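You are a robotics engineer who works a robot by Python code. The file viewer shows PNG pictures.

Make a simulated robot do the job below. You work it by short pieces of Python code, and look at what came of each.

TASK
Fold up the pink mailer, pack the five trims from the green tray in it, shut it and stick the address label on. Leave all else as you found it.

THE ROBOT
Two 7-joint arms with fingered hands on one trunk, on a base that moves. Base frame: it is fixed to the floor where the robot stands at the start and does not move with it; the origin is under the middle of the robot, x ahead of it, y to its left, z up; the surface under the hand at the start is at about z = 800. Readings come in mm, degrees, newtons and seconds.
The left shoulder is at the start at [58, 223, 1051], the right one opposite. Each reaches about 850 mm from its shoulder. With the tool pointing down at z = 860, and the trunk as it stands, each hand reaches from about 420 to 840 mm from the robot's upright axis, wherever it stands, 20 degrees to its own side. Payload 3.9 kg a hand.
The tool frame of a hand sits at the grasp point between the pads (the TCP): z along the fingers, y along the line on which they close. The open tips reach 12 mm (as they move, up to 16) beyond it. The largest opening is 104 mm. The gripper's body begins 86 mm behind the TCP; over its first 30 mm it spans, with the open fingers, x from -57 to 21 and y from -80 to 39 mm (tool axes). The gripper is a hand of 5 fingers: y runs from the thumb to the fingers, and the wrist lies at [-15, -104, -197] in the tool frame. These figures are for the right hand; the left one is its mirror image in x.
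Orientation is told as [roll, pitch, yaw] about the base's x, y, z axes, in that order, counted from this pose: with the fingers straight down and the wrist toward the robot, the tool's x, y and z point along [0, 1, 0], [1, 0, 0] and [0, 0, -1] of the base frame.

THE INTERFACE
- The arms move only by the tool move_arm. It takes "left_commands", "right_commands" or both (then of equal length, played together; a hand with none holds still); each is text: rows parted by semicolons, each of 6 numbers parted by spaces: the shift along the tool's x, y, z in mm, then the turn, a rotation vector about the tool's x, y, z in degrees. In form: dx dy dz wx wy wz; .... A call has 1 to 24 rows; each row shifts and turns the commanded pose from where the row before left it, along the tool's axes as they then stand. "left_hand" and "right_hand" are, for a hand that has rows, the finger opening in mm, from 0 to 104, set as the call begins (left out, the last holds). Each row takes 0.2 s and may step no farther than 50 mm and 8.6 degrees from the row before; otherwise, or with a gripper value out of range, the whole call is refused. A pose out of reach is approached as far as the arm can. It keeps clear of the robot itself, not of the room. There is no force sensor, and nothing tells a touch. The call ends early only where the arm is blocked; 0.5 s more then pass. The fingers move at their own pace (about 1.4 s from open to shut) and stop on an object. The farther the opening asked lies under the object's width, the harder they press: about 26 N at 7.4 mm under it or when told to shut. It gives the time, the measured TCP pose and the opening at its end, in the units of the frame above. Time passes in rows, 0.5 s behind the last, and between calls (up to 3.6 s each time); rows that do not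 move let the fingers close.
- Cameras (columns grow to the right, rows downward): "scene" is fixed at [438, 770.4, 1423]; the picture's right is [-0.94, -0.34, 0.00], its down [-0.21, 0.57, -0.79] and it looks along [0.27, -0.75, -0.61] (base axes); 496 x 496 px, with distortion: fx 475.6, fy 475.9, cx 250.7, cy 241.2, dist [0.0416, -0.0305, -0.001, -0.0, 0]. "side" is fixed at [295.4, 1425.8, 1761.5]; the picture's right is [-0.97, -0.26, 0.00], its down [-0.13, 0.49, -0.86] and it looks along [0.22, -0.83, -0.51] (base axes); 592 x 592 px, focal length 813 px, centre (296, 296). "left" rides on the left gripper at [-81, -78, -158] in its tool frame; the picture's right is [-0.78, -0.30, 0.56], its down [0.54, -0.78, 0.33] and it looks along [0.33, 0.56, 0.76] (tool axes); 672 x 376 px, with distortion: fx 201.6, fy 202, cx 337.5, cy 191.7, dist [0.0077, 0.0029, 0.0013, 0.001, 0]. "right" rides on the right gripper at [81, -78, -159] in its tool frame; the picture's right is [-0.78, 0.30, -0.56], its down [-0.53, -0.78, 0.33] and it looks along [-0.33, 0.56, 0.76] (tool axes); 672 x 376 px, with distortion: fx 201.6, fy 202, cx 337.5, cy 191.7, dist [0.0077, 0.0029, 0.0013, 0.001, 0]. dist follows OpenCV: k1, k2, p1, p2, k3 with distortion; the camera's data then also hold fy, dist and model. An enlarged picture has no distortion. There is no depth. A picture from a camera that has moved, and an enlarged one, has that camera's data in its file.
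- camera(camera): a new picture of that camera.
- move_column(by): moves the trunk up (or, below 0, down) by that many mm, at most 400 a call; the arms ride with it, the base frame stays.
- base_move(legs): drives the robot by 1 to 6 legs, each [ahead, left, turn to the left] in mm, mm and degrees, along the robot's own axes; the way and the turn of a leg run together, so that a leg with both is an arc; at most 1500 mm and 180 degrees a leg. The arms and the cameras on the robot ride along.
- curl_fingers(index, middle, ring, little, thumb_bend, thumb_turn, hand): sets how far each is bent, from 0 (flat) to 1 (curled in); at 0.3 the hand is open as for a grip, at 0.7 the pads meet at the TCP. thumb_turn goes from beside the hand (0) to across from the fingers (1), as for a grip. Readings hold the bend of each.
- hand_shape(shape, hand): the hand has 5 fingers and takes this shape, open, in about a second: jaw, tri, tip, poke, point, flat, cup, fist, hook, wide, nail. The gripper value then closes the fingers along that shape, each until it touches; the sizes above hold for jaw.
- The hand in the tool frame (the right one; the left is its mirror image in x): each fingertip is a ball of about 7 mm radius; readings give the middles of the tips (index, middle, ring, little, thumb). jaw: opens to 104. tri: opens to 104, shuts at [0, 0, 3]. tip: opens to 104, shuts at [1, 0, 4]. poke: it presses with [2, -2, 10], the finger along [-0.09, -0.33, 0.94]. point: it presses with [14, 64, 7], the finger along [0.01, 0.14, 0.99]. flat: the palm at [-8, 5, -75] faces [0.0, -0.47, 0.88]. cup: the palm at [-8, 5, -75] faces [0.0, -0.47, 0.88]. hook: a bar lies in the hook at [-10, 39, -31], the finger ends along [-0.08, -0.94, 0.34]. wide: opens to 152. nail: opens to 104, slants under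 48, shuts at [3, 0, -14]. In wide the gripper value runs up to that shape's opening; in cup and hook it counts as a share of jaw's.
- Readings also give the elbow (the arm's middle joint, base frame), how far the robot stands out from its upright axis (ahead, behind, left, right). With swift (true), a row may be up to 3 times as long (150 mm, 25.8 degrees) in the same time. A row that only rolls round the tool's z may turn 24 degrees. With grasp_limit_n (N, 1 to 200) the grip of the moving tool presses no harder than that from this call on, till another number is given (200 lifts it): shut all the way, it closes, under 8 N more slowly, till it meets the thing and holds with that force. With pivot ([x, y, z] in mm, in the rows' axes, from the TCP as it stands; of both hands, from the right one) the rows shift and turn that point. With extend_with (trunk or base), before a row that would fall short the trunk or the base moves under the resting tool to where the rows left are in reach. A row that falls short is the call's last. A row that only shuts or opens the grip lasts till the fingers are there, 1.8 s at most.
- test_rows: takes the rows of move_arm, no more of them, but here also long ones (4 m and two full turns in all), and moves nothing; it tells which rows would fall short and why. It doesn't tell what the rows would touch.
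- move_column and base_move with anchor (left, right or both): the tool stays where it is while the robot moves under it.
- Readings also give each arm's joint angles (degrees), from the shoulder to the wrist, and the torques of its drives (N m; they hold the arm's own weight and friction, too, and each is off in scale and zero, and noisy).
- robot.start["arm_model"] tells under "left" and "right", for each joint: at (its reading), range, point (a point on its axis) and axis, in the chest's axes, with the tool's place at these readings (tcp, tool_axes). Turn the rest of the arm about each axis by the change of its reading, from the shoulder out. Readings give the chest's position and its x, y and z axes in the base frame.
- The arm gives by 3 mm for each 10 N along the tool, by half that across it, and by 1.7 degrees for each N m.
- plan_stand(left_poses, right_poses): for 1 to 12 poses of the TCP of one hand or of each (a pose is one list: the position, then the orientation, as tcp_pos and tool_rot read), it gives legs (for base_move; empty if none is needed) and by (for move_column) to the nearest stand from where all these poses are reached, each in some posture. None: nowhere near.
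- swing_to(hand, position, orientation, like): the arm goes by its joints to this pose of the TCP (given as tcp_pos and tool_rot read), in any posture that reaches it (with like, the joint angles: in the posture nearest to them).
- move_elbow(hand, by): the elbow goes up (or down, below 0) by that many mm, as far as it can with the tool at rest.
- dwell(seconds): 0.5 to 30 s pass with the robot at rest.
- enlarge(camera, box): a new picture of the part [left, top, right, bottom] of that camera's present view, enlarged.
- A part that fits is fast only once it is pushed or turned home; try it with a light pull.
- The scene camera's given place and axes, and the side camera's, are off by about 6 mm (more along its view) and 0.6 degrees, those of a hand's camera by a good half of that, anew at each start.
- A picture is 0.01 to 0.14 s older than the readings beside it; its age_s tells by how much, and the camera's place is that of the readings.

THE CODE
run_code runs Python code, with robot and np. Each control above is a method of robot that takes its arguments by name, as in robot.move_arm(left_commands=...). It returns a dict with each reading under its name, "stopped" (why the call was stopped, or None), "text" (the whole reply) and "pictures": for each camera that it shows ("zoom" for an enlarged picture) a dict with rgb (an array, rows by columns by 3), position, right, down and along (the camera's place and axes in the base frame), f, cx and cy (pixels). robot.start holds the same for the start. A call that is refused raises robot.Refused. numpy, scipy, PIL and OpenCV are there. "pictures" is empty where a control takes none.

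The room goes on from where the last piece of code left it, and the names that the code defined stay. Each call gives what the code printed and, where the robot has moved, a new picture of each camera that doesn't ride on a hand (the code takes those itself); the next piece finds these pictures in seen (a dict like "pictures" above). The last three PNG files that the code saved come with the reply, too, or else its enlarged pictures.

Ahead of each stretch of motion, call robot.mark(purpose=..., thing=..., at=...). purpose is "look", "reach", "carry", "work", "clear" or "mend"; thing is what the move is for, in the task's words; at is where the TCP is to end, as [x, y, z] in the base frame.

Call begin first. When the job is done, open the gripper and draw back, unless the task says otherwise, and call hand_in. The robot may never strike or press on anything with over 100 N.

Request:
begin()

```text
The code runs in /workdir/runs/start0.
time_s: 0.0
left_tcp_pos: [583.7, 150.5, 1093.0]
left_tool_rot: [0.0, 0.1, 0.0]
left_finger_gap: 103.4
left_shape: jaw
left_bend: [0.3, 0.3, 0.3, 0.3, 0.3, 0.97]
left_fingertips: [[-7.0, 58.0, 2.4], [11.1, 59.3, 4.2], [28.7, 60.3, 0.3], [43.9, 57.4, -19.1], [-0.2, -58.8, 1.4]]
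left_joint angles: [98.6, 21.4, -39.4, 86.2, 48.2, -115.3, 38.7]
left_joint torques: [12.97, 0.18, 3.32, 0.94, -0.41, 0.53, 0.12]
left_elbow: [368.9, 332.7, 1062.0]
right_tcp_pos: [423.4, -274.0, 1056.5]
right_tool_rot: [0.0, 0.1, -0.1]
right_finger_gap: 103.5
right_shape: jaw
right_bend: [0.3, 0.3, 0.3, 0.3, 0.3, 0.97]
right_fingertips: [[5.4, 57.2, 3.6], [-11.3, 58.6, 3.9], [-28.3, 58.9, 0.2], [-42.4, 57.8, -19.2], [0.0, -59.1, 1.8]]
right_joint angles: [5.3, 124.6, 31.1, 123.0, 104.4, -64.0, 50.5]
right_joint torques: [7.75, 9.68, 4.7, -3.72, -0.21, 0.59, -0.11]
right_elbow: [91.1, -485.2, 1244.5]
trunk travel left (down, up): [-175.0, 216.0]
robot x, y, heading: [-1.6, -0.0, -0.0]
stands out: [661.0, 424.0, 408.0, 568.0]
chest position: [20.0, -0.7, 1055.2]
chest axes: [[0.9858, 0.0001, -0.1681], [0.0, 1.0, 0.0008], [0.1681, -0.0008, 0.9858]]
at 0 s; pictures: scene, side
```

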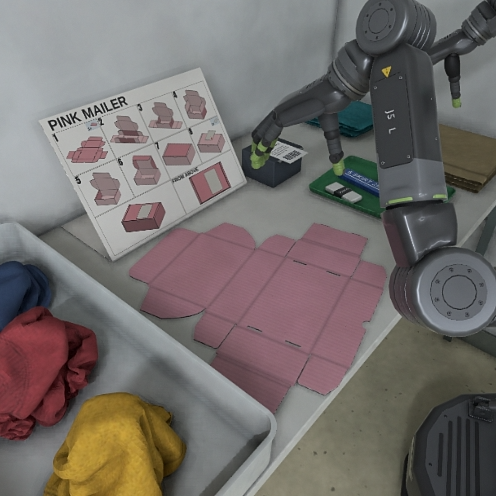

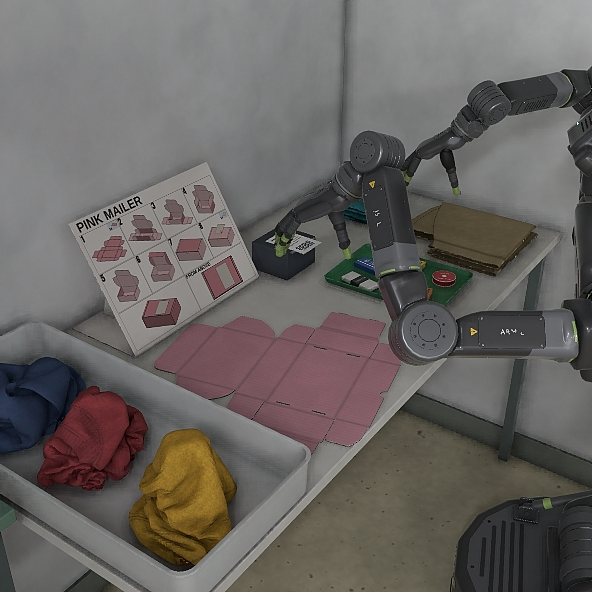

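```python
from PIL import Image
import cv2, json
print(robot.start.keys())
print(robot.start['arm_model'])
def save(p,name,scale=1):
    im=Image.fromarray(p['rgb'])
    if scale!=1: im=im.resize((int(im.width*scale),int(im.height*scale)),Image.LANCZOS)
    im.save(name)
r=robot.enlarge(camera='scene',box=[30,55,255,280])
print(r['text'])
z=r['pictures']['zoom']; print({k:(v if k!='rgb' else v.shape) for k,v in z.items()})
save(z,'card.png')
L0=robot.camera(camera='left')['pictures']['left']
R0=robot.camera(camera='right')['pictures']['right']
print({k:(v if k!='rgb' else v.shape) for k,v in L0.items()})
save(L0,'l.png',2);save(R0,'r.png',2)
```

```text
dict_keys(['stopped', 'text', 'time_s', 'left_tcp_pos', 'left_tool_rot', 'left_finger_gap', 'left_shape', 'left_bend', 'left_fingertips', 'left_joint angles', 'left_joint torques', 'left_elbow', 'right_tcp_pos', 'right_tool_rot', 'right_finger_gap', 'right_shape', 'right_bend', 'right_fingertips', 'right_joint angles', 'right_joint torques', 'right_elbow', 'trunk travel left (down, up)', 'robot x, y, heading', 'stands out', 'chest position', 'chest axes', 'pictures', 'arm_model'])
{'left': {'at': [98.61, 21.39, -39.42, 86.17, 48.17, -115.26, 38.71], 'range': [[-66.0, 170.0], [-23.0, 147.0], [-147.0, 147.0], [2.0, 144.0], [-164.0, 164.0], [-115.0, 115.0], [-172.0, 172.0]], 'point': [[38.2, 154.4, 0.3], [38.2, 223.9, 0.2], [128.7, 259.7, 14.1], [342.0, 331.6, 62.3], [377.0, 285.0, 142.1], [412.6, 168.8, 308.0], [452.6, 168.8, 270.3]], 'axis': [[-0.0001, -1.0, 0.0008], [-0.1514, 0.0008, 0.9885], [-0.9204, -0.3647, -0.1407], [0.3746, -0.7198, -0.5844], [-0.1731, 0.5649, -0.8068], [-0.4289, -0.7807, -0.4546], [-0.728, 0.0007, 0.6856]], 'slides': [False, False, False, False, False, False, False], 'tcp': [548.8, 153.6, 131.2],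 'tool_axes': [[0.0001, 1.0, -0.0009], [0.9857, 0.0001, 0.1688], [0.1688, -0.0009, -0.9857]]}, 'right': {'at': [5.28, 124.6, 31.12, 122.97, 104.44, -64.01, 50.54], 'range': [[-66.0, 170.0], [-23.0, 147.0], [-147.0, 147.0], [2.0, 144.0], [-164.0, 164.0], [-115.0, 115.0], [-172.0, 172.0]], 'point': [[38.2, -152.7, 0.5], [38.2, -222.2, 0.6], [32.9, -303.1, 56.2], [37.0, -485.8, 196.1], [113.7, -429.3, 222.1], [259.8, -286.5, 245.6], [299.8, -286.5, 207.9]], 'axis': [[-0.0001, -1.0, 0.0008], [-0.9956, 0.0001, -0.0937], [-0.0533, -0.8227, 0.5659], [-0.5805, 0.4867, 0.6528], [0.7106, 0.6942, 0.1144], [0.5297, -0.635, 0.5623], [0.7276, -0.0004, -0.686]], 'slides': [False, False, False, False, False, False, False], 'tcp': [395.9, -271.6, 68.8], 'tool_axes': [[-0.0001, 1.0, -0.0008], [0.9857, 0.0003, 0.1683], [0.1683, -0.0008, -0.9857]]}}
2.22 times; it has an f, cx and cy of its own
{'position': array([ 438. ,  770.4, 1423. ]), 'right': array([-0.9402, -0.3406,  0.    ]), 'down': array([-0.2074,  0.5725, -0.7932]), 'along': array([ 0.2702, -0.7458, -0.6089]), 'f': 1054.9, 'cx': 486.1, 'cy': 409.8, 'age_s': 0.092, 'rgb': (496, 496, 3)}
{'position': array([ 505.4,   71. , 1252.2]), 'right': array([-0.2977, -0.775 , -0.5574]), 'down': array([-0.7771,  0.536 , -0.3301]), 'along': array([ 0.5545,  0.3349, -0.7619]), 'f': 201.6, 'cx': 337.5, 'cy': 191.7, 'fy': 202.0, 'dist': array([0.0077, 0.0029, 0.0013, 0.001 , 0.    ]), 'model': 'radial', 'age_s': 0.094, 'rgb': (376, 672, 3)}
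at 0 s; pictures: card.png, l.png, r.png
```

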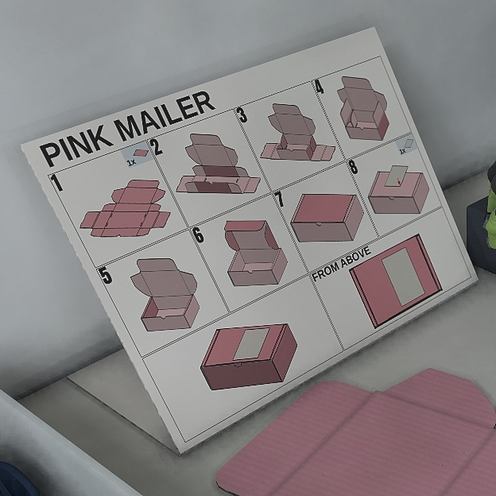

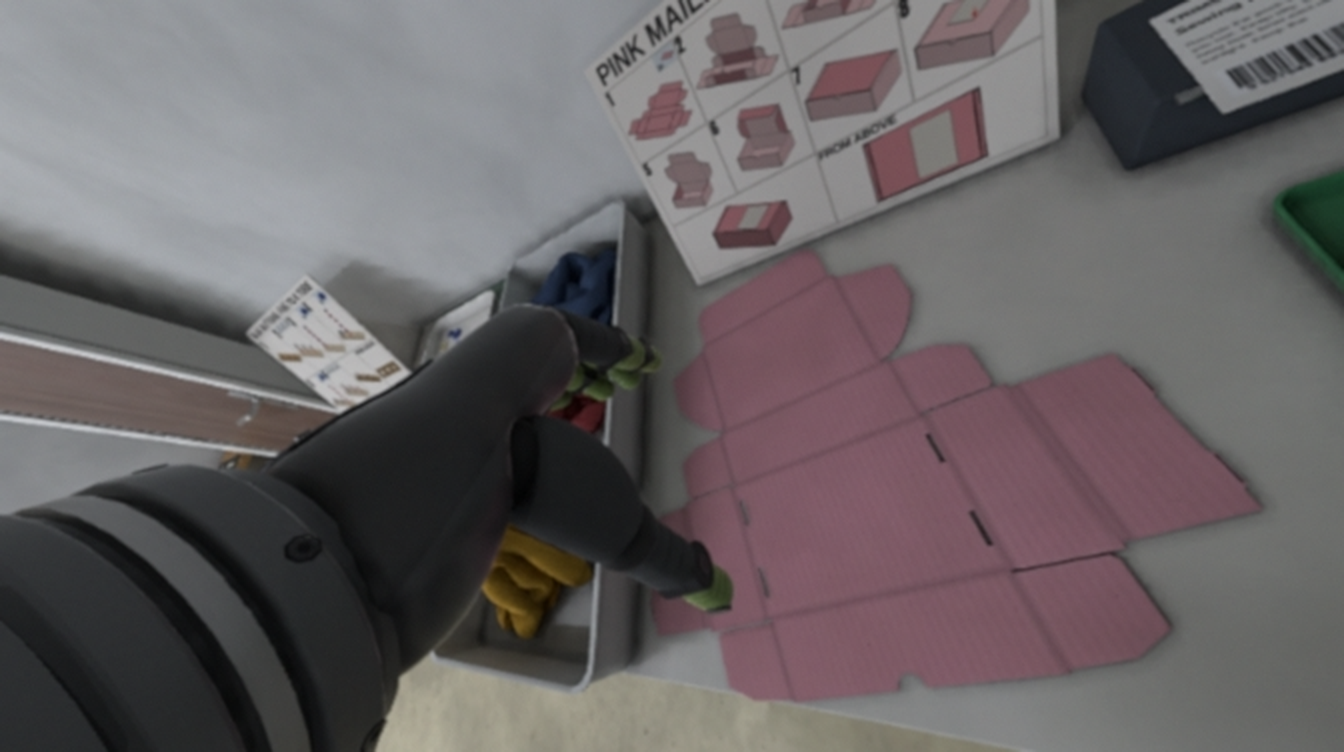

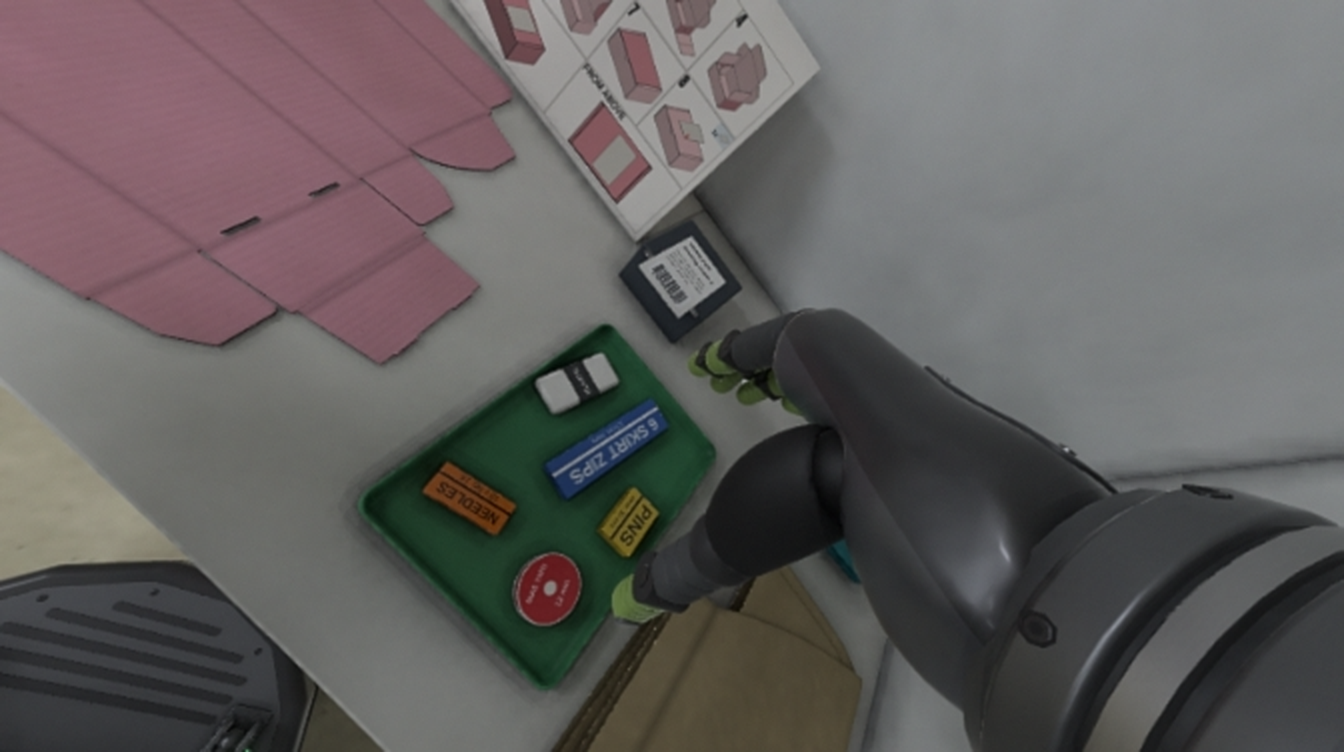

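```python
S0=robot.start['pictures']
def zoom(cam,box,name=None,scale=2):
    z=robot.enlarge(camera=cam,box=[int(b) for b in box])['pictures']['zoom']
    if name: save(z,name,scale)
    return z
zoom('scene',[50,95,150,195],'a.png')
zoom('scene',[135,75,235,175],'b.png')
zoom('scene',[110,135,240,265],'c.png')
```

```text
at 0 s; pictures: a.png, b.png, c.png
```

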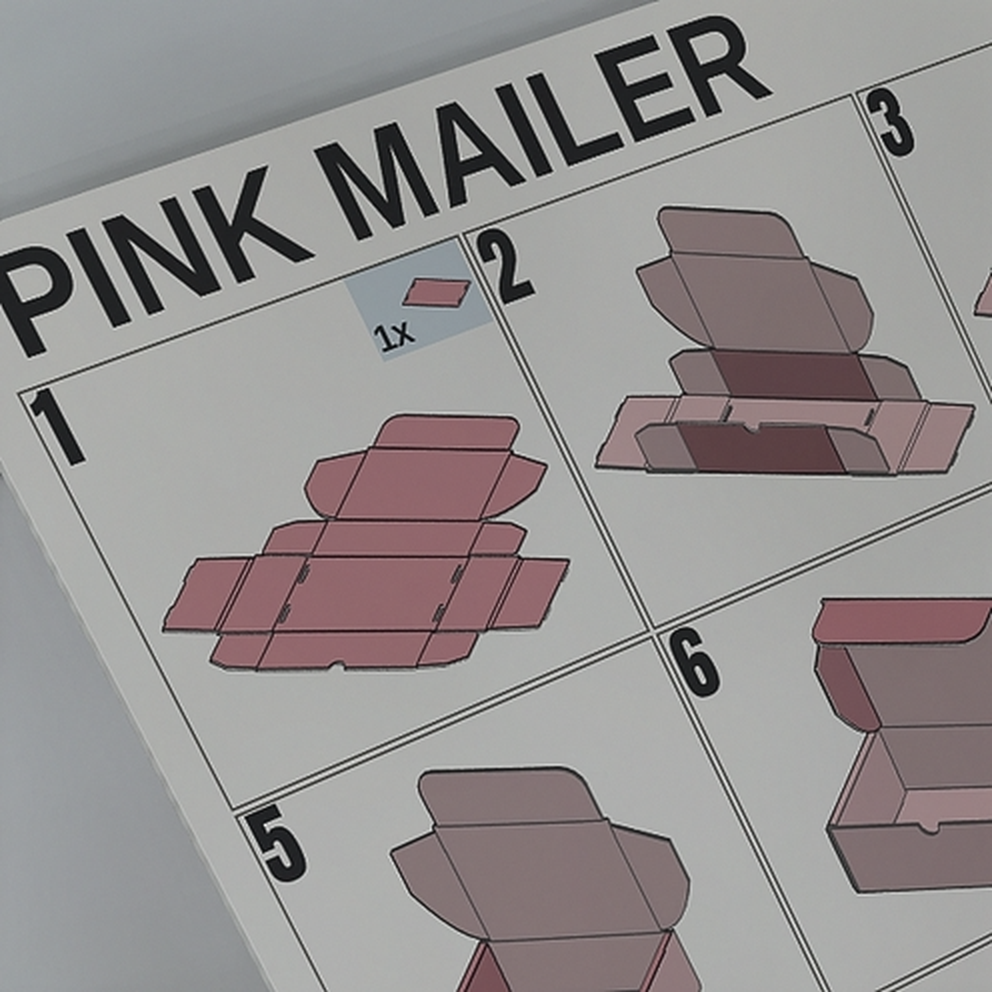

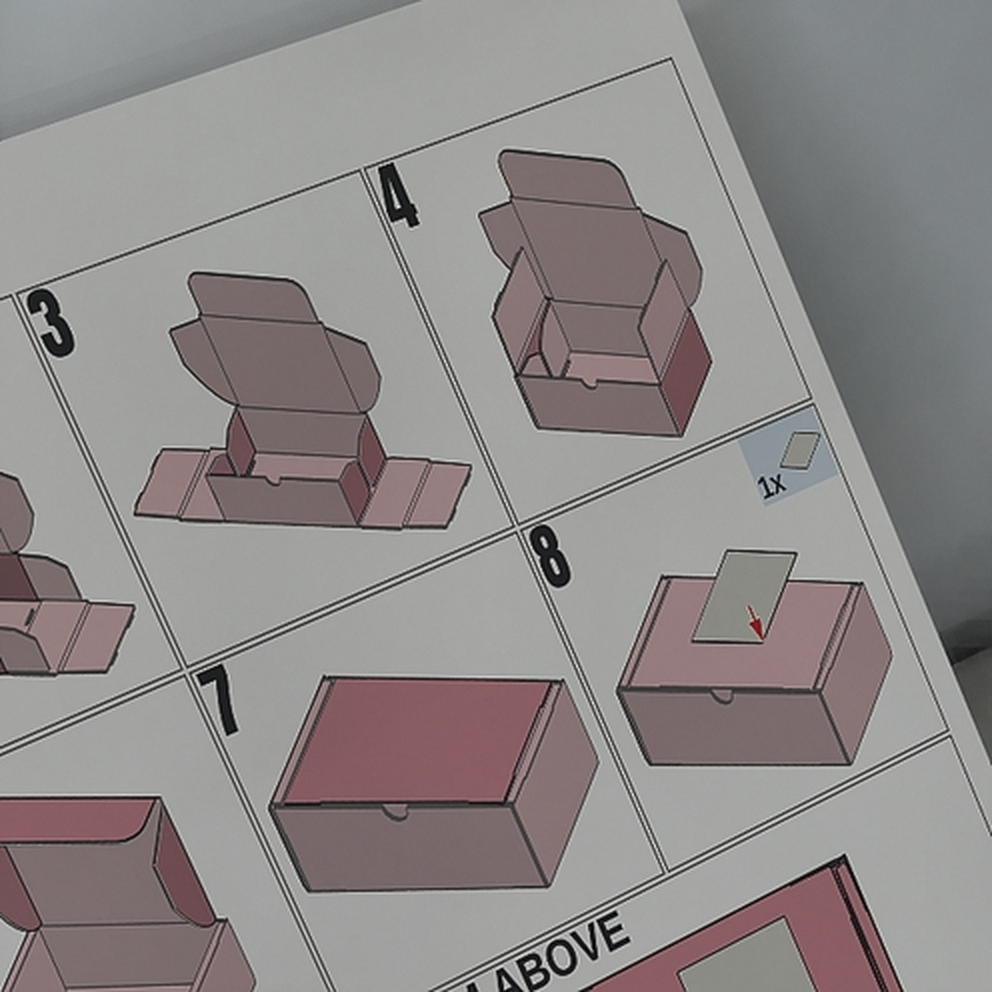

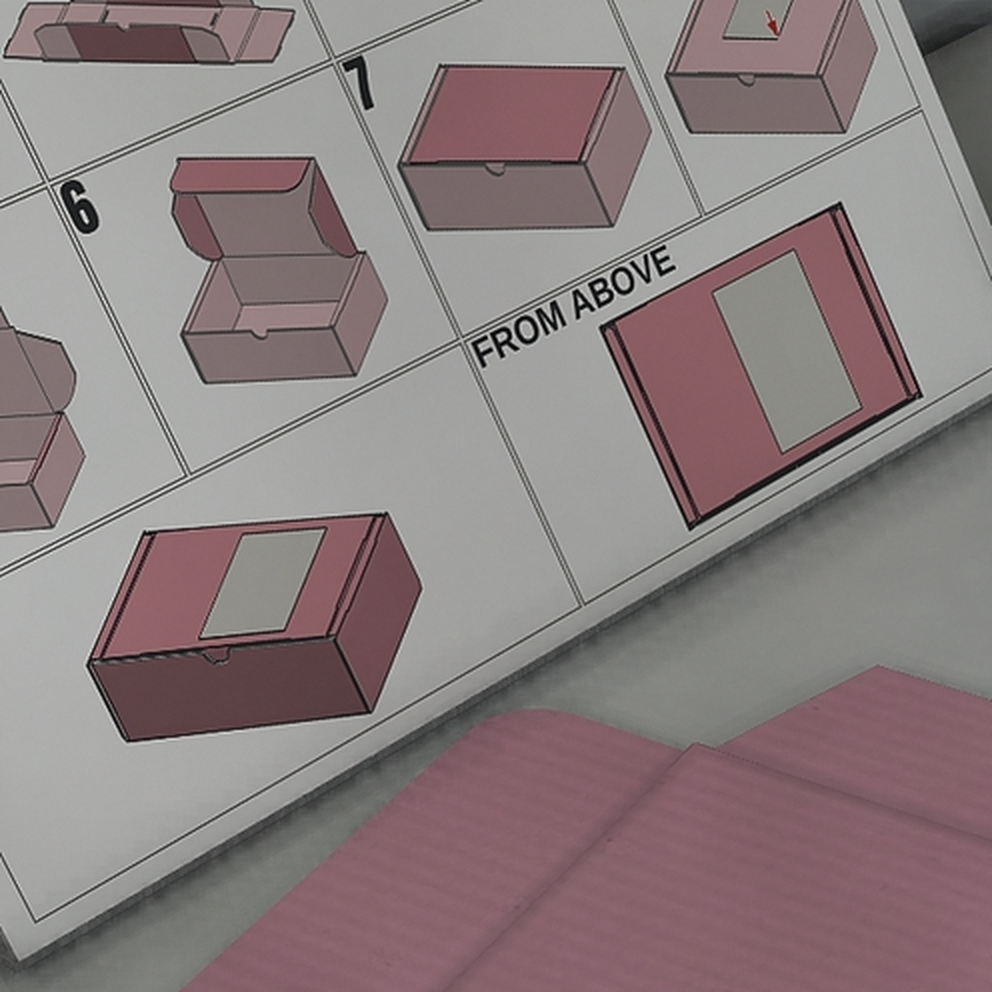

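```python
Z1=zoom('scene',[120,175,400,455],'a.png')
Z2=zoom('side',[145,250,415,520],'b.png')
Z3=zoom('side',[240,190,340,290],'c.png')
```

```text
at 0 s; pictures: a.png, b.png, c.png
```

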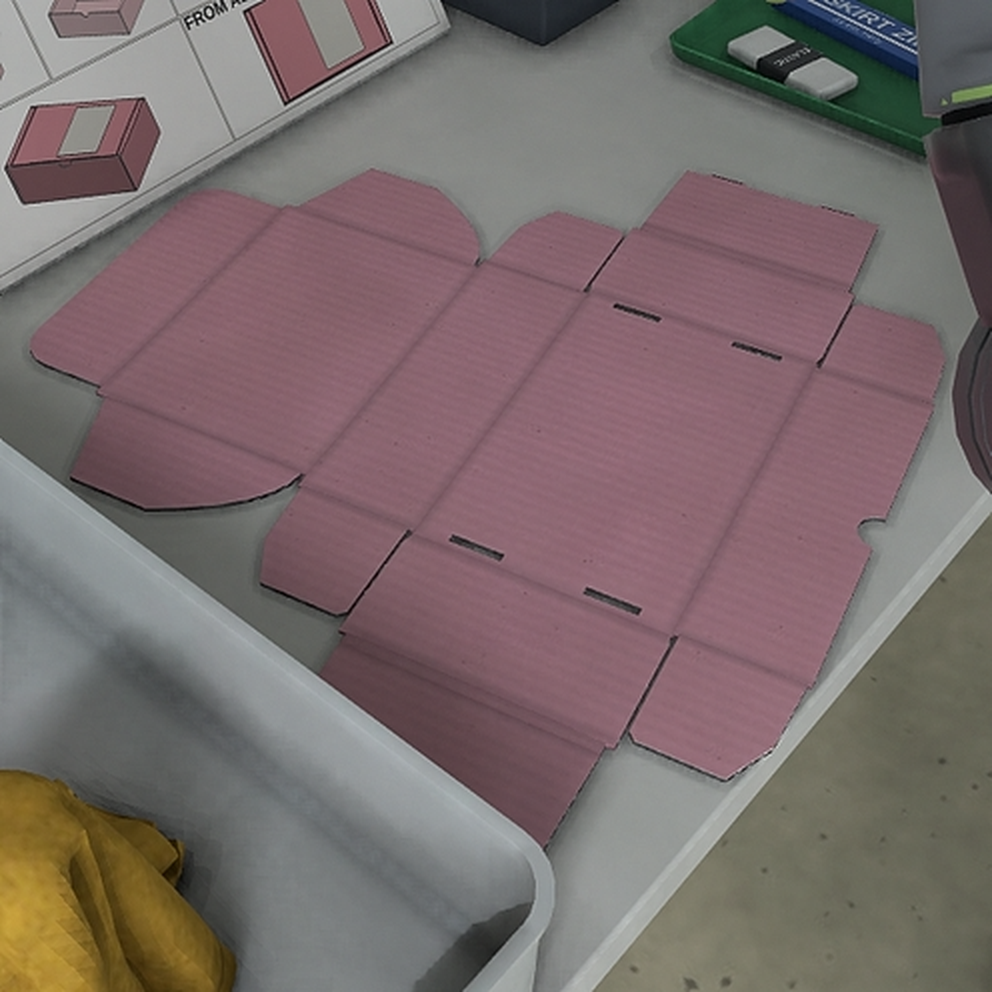

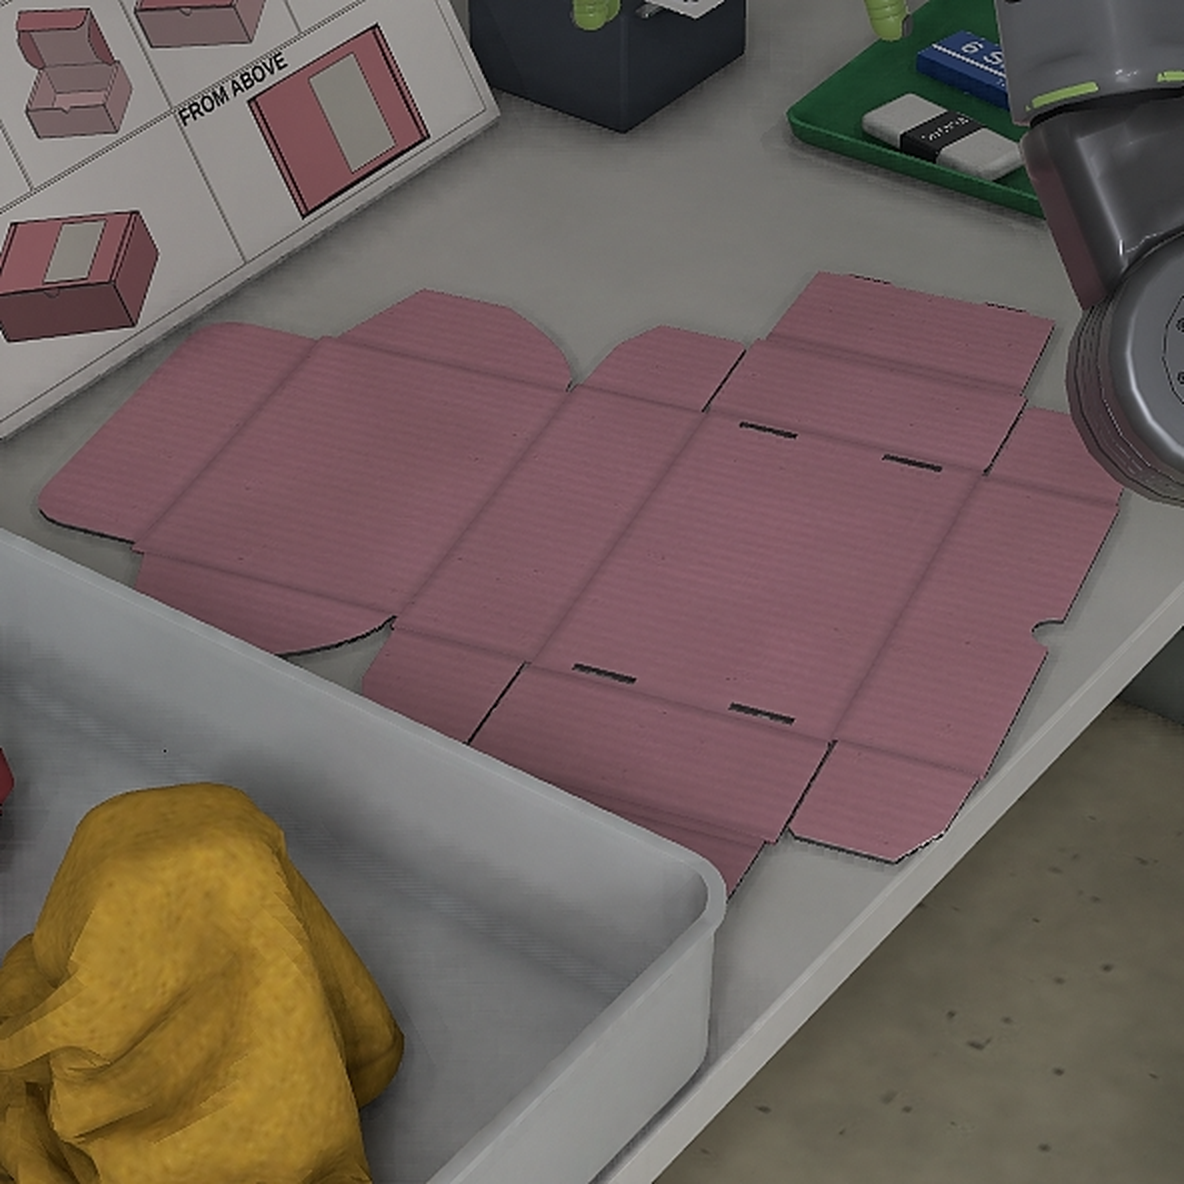

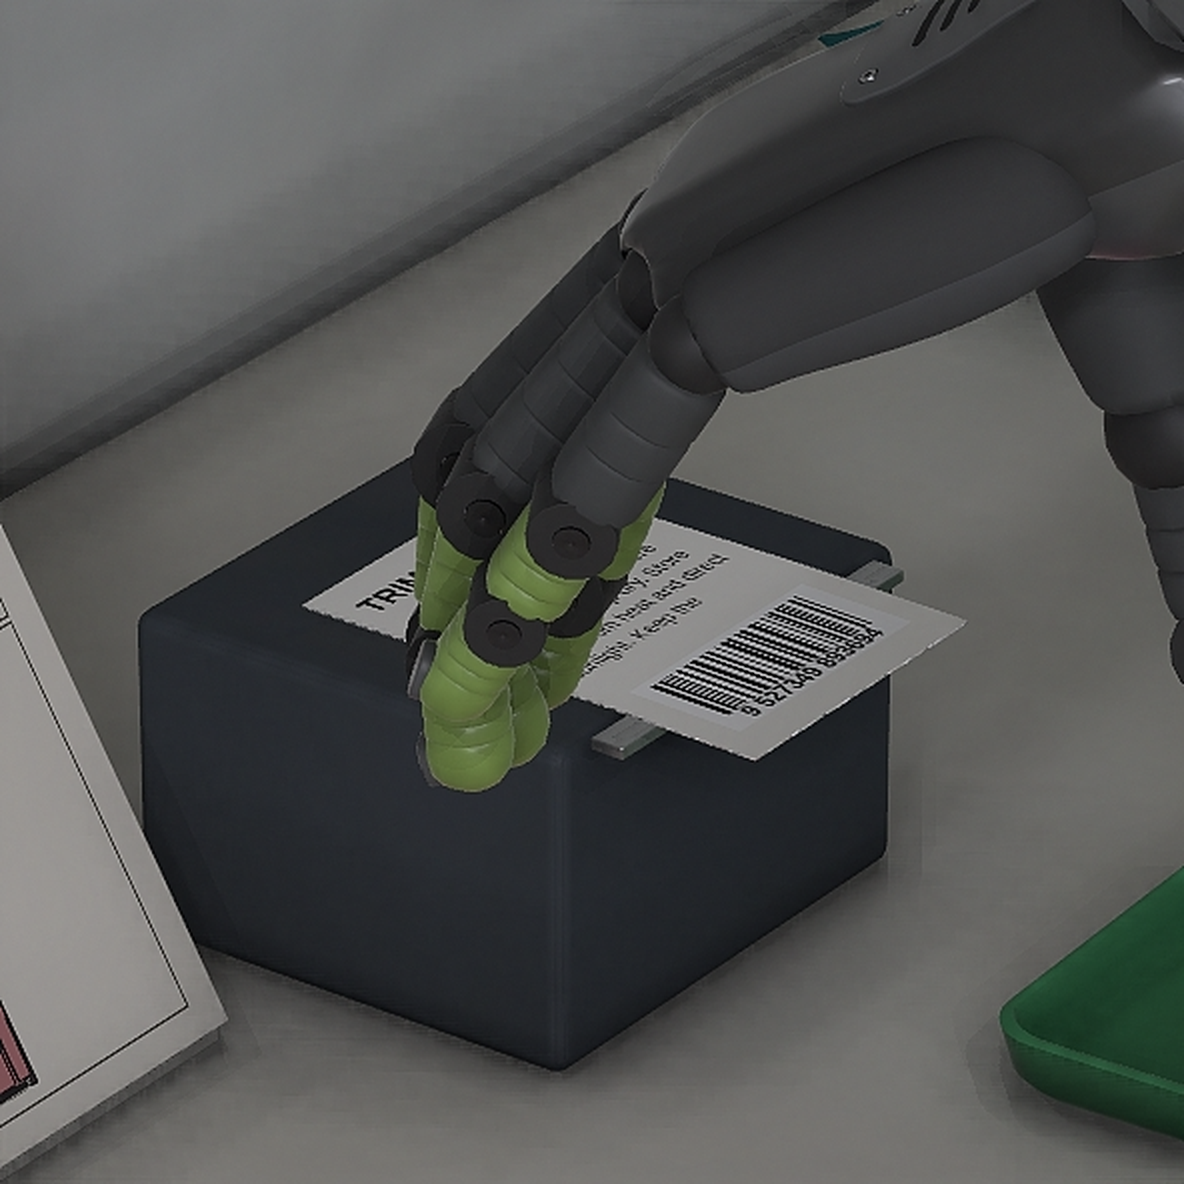

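```python
open('/workdir/lib.py','w').write('''
import numpy as np, cv2
from PIL import Image, ImageDraw
from scipy.spatial.transform import Rotation as Rot
def proj(p,P):
    P=np.atleast_2d(np.asarray(P,float)); d=P-p['position']
    x=d@p['right']; y=d@p['down']; z=d@p['along']
    x=x/z; y=y/z
    if p.get('dist') is not None:
        k1,k2,p1,p2,k3=p['dist']; r2=x*x+y*y
        f=1+k1*r2+k2*r2*r2+k3*r2**3
        x,y=x*f+2*p1*x*y+p2*(r2+2*x*x), y*f+p1*(r2+2*y*y)+2*p2*x*y
    out=np.stack([p['cx']+p['f']*x,p['cy']+p.get('fy',p['f'])*y],-1)
    out[z<=0]=-9999
    return out
def ray(p,uv):
    x=(uv[0]-p['cx'])/p['f']; y=(uv[1]-p['cy'])/p.get('fy',p['f'])
    if p.get('dist') is not None:
        k1,k2,p1,p2,k3=p['dist']; x0,y0=x,y
        for i in range(20):
            r2=x*x+y*y; f=1+k1*r2+k2*r2*r2+k3*r2**3
            x,y=(x0-(2*p1*x*y+p2*(r2+2*x*x)))/f,(y0-(p1*(r2+2*y*y)+2*p2*x*y))/f
    d=p['along']+x*p['right']+y*p['down']
    return p['position'],d/np.linalg.norm(d)
def onz(p,uv,z):
    o,d=ray(p,uv); return o+d*(z-o[2])/d[2]
def tri(*obs):
    A=np.zeros((3,3));b=np.zeros(3);rs=[]
    for p,uv in obs:
        o,d=ray(p,uv);M=np.eye(3)-np.outer(d,d);A+=M;b+=M@o;rs.append((o,M))
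    X=np.linalg.solve(A,b)
    return X,[round(float(np.linalg.norm(M@(X-o))),1) for o,M in rs]
def ortho(p,z,xr,yr,s=2.0,grid=50):
    # top view: image up = +x, image left = +y
    xs=np.arange(xr[1],xr[0],-1/s); ys=np.arange(yr[1],yr[0],-1/s)
    X,Y=np.meshgrid(xs,ys,indexing='ij')
    uv=proj(p,np.stack([X.ravel(),Y.ravel(),np.full(X.size,z)],-1)).astype(np.float32)
    im=cv2.remap(p['rgb'],uv[:,0].reshape(X.shape),uv[:,1].reshape(X.shape),cv2.INTER_CUBIC)
    im=np.ascontiguousarray(im)
    if grid:
        for x in range(int(np.ceil(xr[0]/grid))*grid,int(xr[1]),grid):
            v=int((xr[1]-x)*s); im[v:v+1,::4]=(255,255,0); cv2.putText(im,str(x),(2,v-2),0,0.45,(255,255,0),1)
        for y in range(int(np.ceil(yr[0]/grid))*grid,int(yr[1]),grid):
            u=int((yr[1]-y)*s); im[::4,u:u+1]=(255,255,0); cv2.putText(im,str(y),(u+2,12),0,0.45,(255,255,0),1)
    return im
R0_=np.array([[0,1,0],[1,0,0],[0,0,-1.]]).T
def rpy2R(r):
    return Rot.from_euler('xyz',r,degrees=True).as_matrix()@R0_
def R2rpy(R):
    return Rot.from_matrix(R@R0_.T).as_euler('xyz',degrees=True)
''')
exec(open('/workdir/lib.py').read())
np.set_printoptions(precision=1,suppress=True,linewidth=160)
def h(u,v): return ((u+.5)/2-.5,(v+.5)/2-.5)
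pts={'slotRB':[(Z1,h(637,312)),(Z2,h(768,430)),(L0,h(935,447)),(R0,h(324,190))],
'slotRF':[(Z1,h(757,351)),(Z2,h(912,464)),(L0,h(981,528)),(R0,h(241,226))],
'slotLB':[(Z1,h(477,547)),(Z2,h(604,673)),(L0,h(744,513))],
'slotLF':[(Z1,h(612,601)),(Z2,h(762,714)),(L0,h(764,582))],
'cornRF':[(Z1,h(879,224)),(Z2,h(1055,321)),(L0,h(1263,511)),(R0,h(383,363))],
'cornRB':[(Z1,h(687,171)),(Z2,h(818,272)),(L0,h(1113,352)),(R0,h(480,286))],
'flapR':[(Z1,h(372,168)),(Z2,h(424,289)),(L0,h(893,264)),(R0,h(515,157))],
}
for k,o in pts.items():
    print(k,*tri(*o)); print('   ',*[onz(p,uv,803) for p,uv in o])
Image.fromarray(ortho(Z1,803,(330,900),(-180,420),2)).save('a.png')
Image.fromarray(ortho(L0,803,(330,900),(-180,420),2)).save('b.png')
Image.fromarray(ortho(R0,803,(330,900),(-480,220),2)).save('c.png')
```

```text
slotRB [602.2  39.6 797.6] [4.9, 7.2, 2.3, 1.2]
    [596.2  44.  803. ] [607.8  47.2 803. ] [599.   41.1 803. ] [597.9  35.4 803. ]
slotRF [528.9  49.9 798. ] [3.6, 8.0, 3.6, 1.7]
    [525.   53.8 803. ] [535.7  57.5 803. ] [525.2  51.1 803. ] [525.3  45.5 803. ]
slotLB [626.8 245.5 803.7] [5.3, 6.7, 1.7]
    [622.5 241.9 803. ] [633.2 247.2 803. ] [625.2 245.9 803. ]
slotLF [555.  254.7 803.2] [4.1, 6.1, 2.2]
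    [551.6 252.  803. ] [560.6 257.  803. ] [552.8 254.7 803. ]
cornRF [483.4 -95.1 796.2] [3.1, 9.1, 5.8, 1.9]
    [479.9 -86.3 803. ] [491.2 -84.1 803. ] [478.1 -91.4 803. ] [480.6 -98.5 803. ]
cornRB [ 610.7 -113.8  793.4] [5.2, 8.5, 2.5, 0.9]
    [ 603.  -100.9  803. ] [616.3 -99.5 803. ] [ 606.  -109.7  803. ] [ 603.6 -115.8  803. ]
flapR [803.4 -44.7 794.8] [6.9, 7.1, 1.9, 0.9]
    [792. -36. 803.] [806.4 -32.2 803. ] [796.7 -41.  803. ] [795.1 -48.2 803. ]
at 0 s; pictures: a.png, b.png, c.png
```

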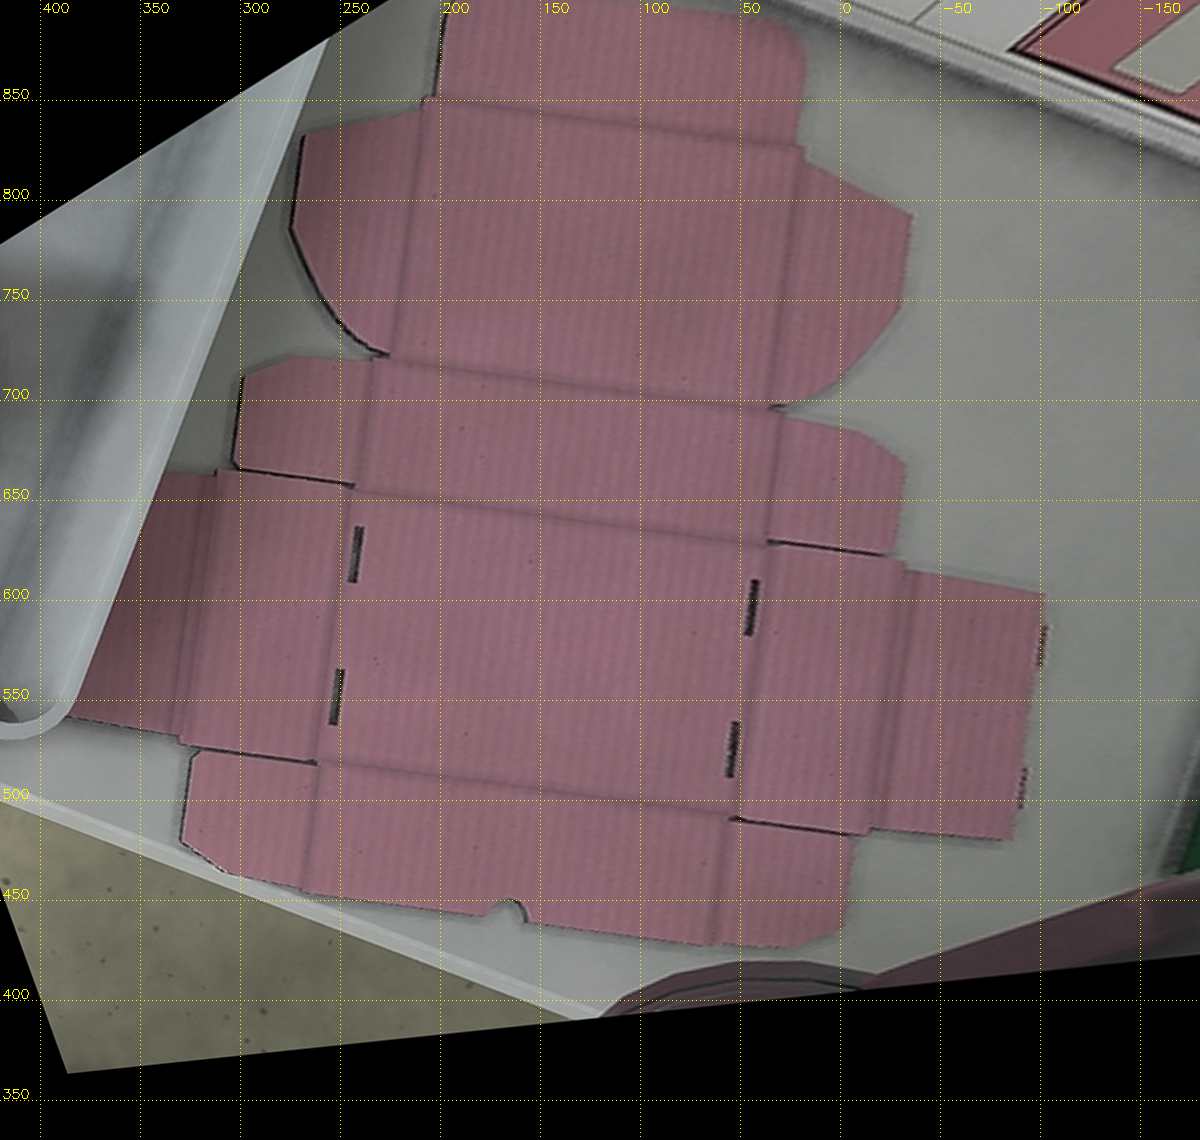

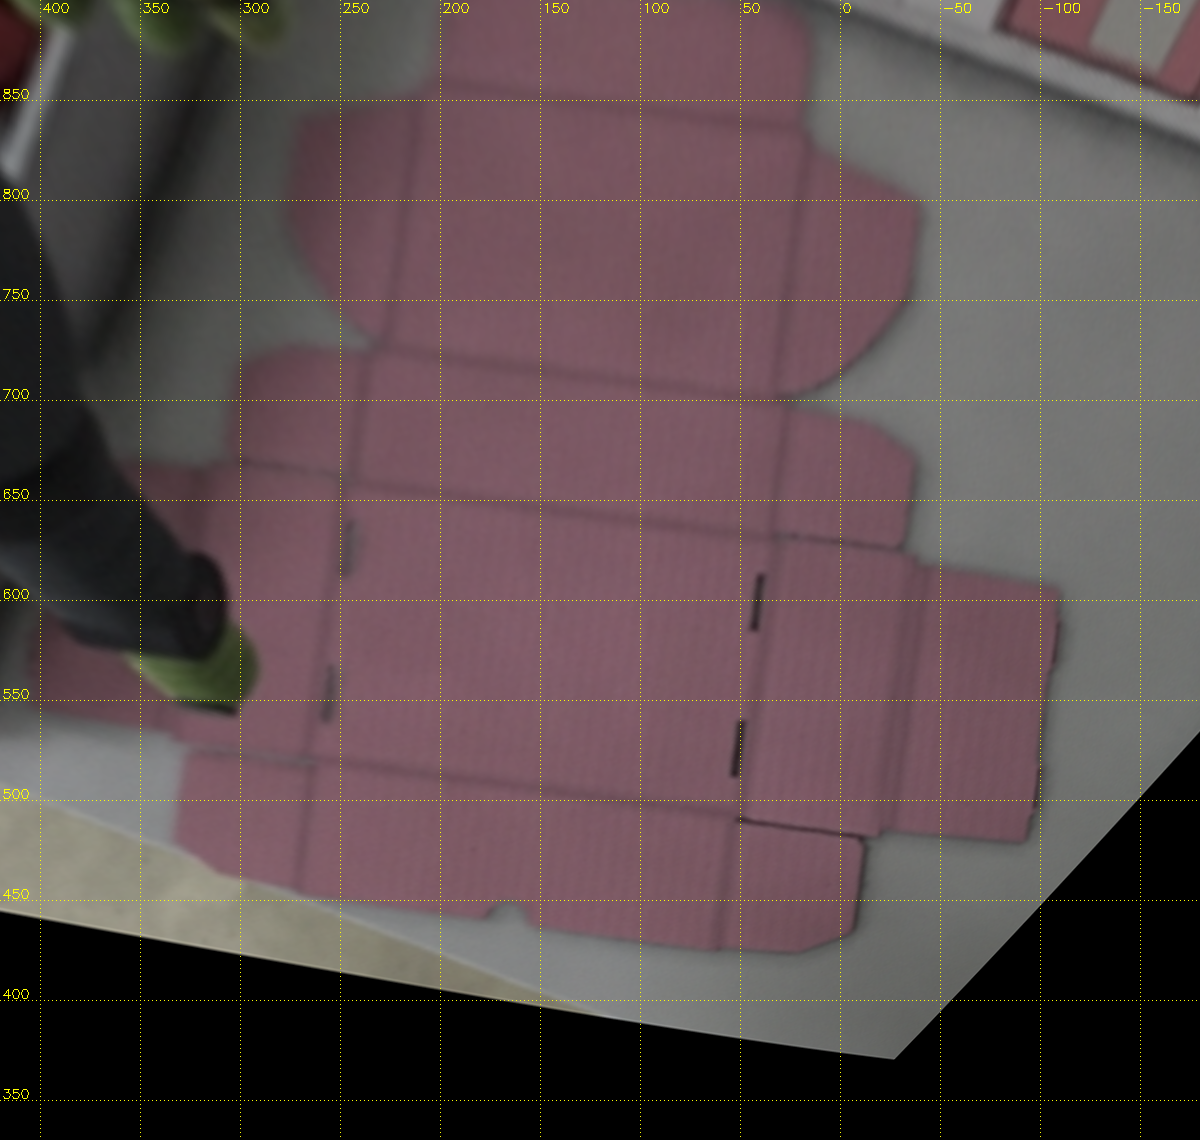

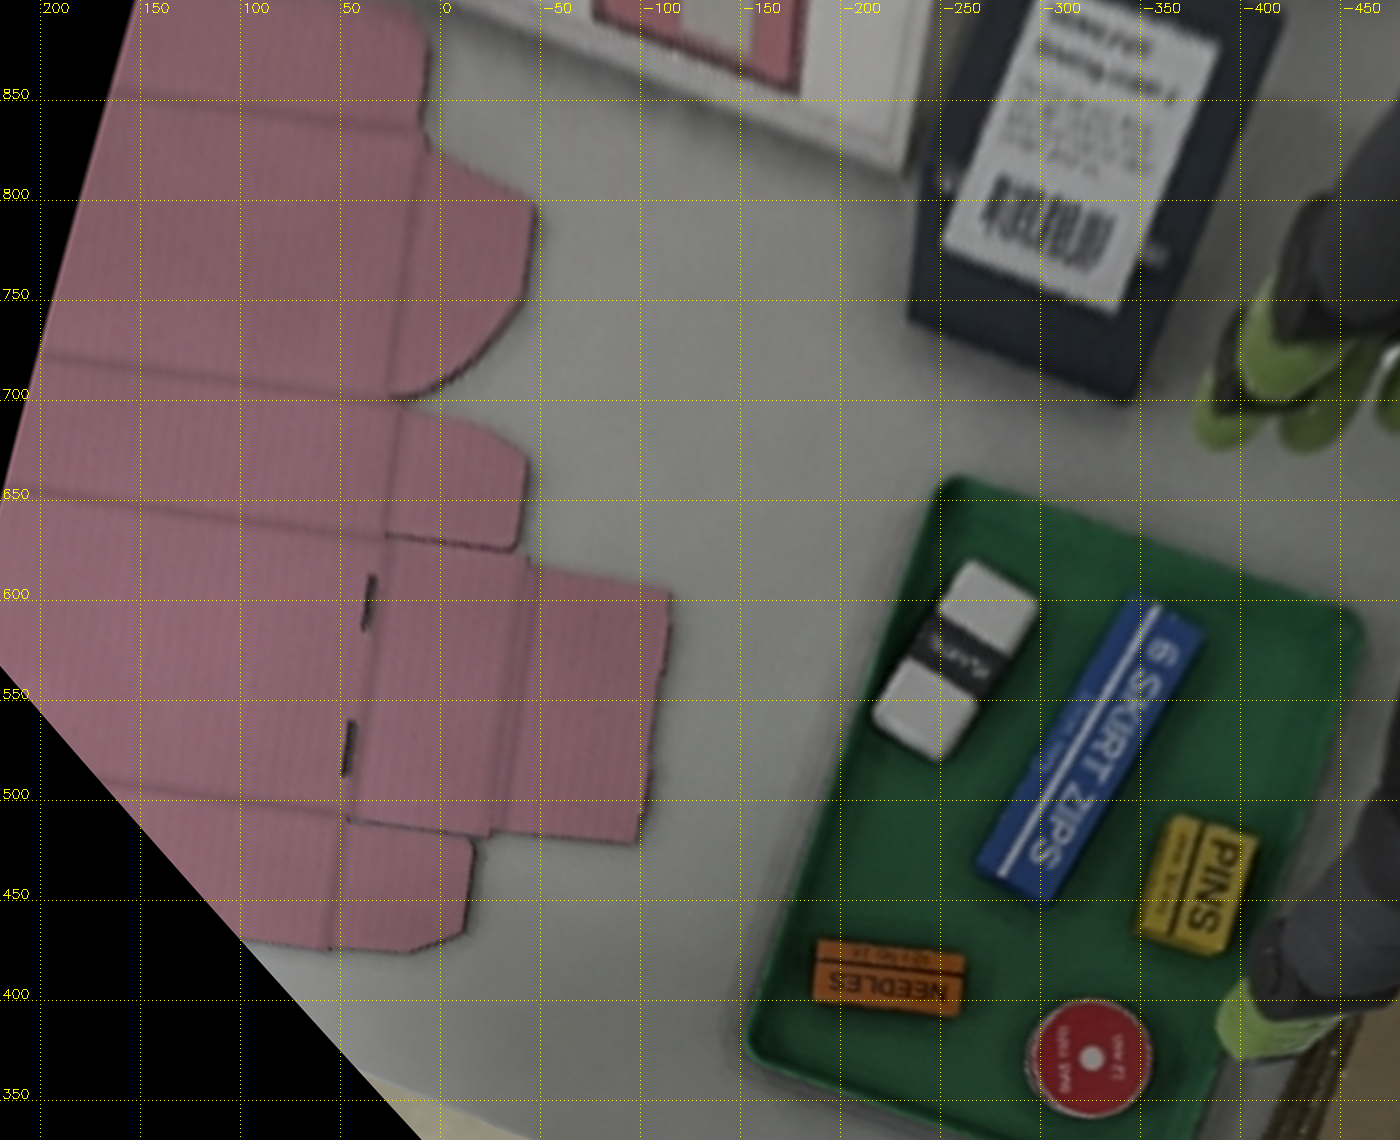

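```python
A=zoom('scene',[280,330,362,412],'a.png')
B=zoom('scene',[125,255,207,337],'b.png')
C=zoom('scene',[295,215,395,315],'c.png')
```

```text
at 0 s; pictures: a.png, b.png, c.png
```

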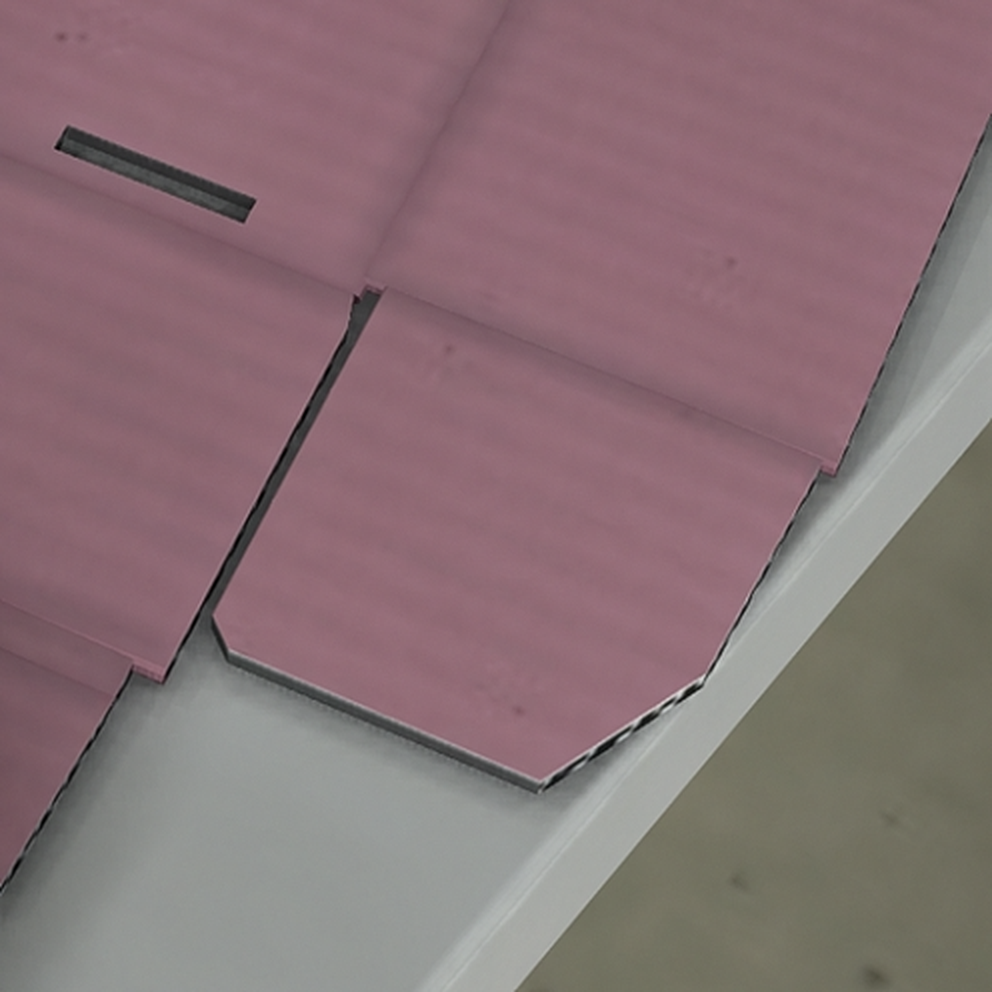

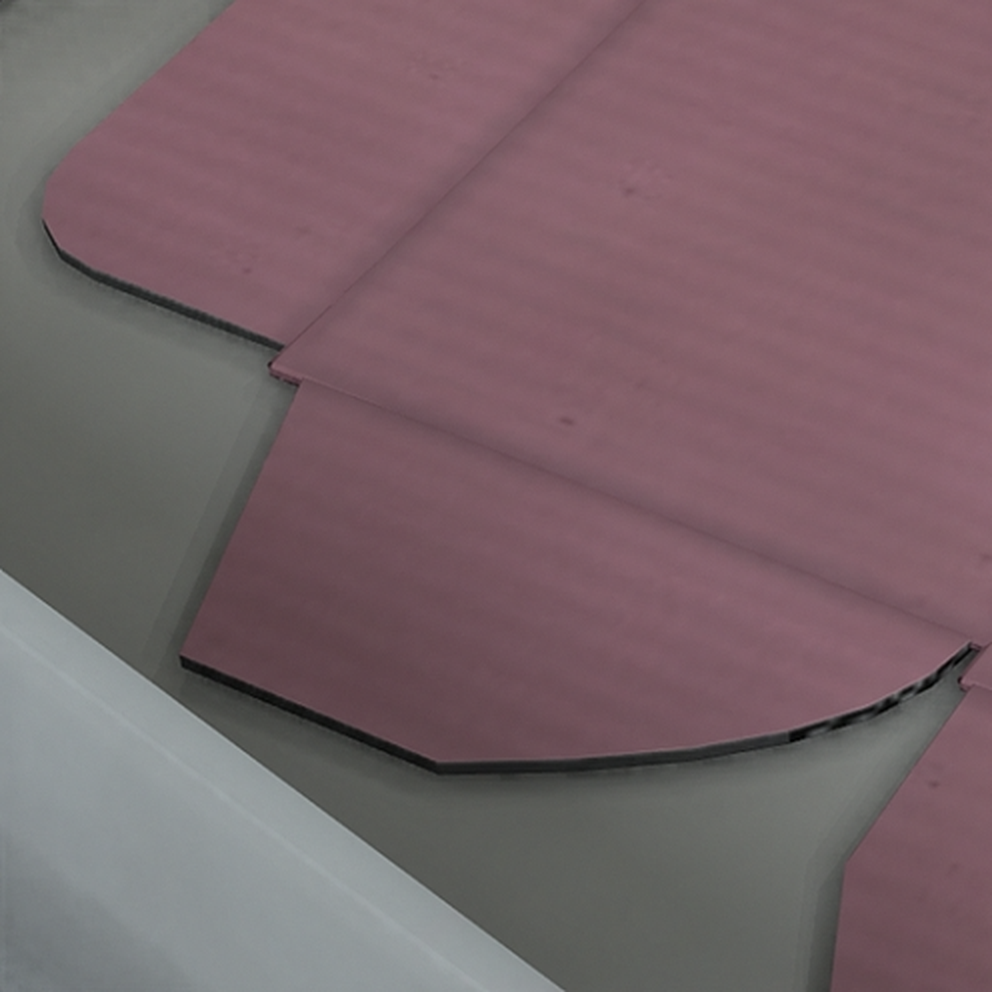

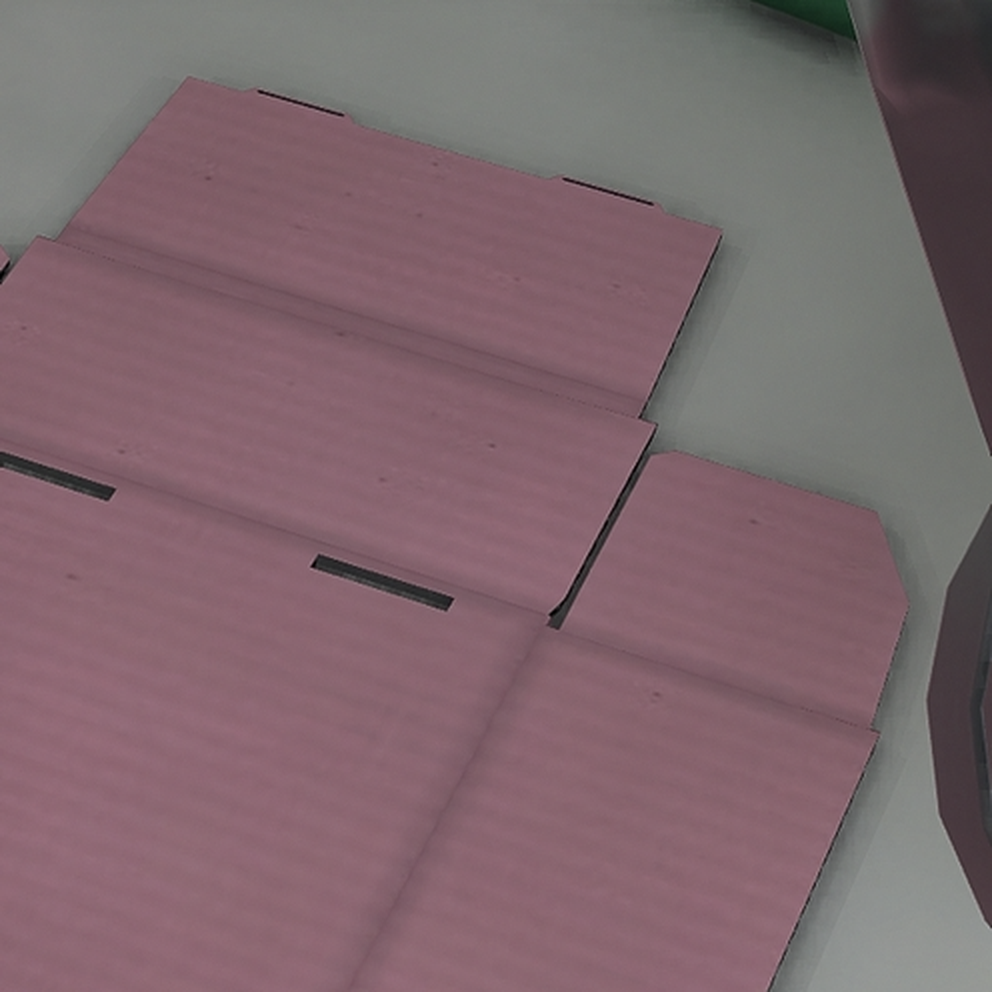

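```python
ZL=zoom('left',[320,115,640,360],'a.png',2)
ZR=zoom('right',[0,0,280,200],'b.png',2)
print(ZL['rgb'].shape,ZR['rgb'].shape, ZL['f'],ZR['f'])
ZT=zoom('right',[170,100,400,350],'c.png',2)
```

```text
(378, 672, 3) (378, 672, 3) 313.4 383.5
at 0 s; pictures: a.png, b.png, c.png
```

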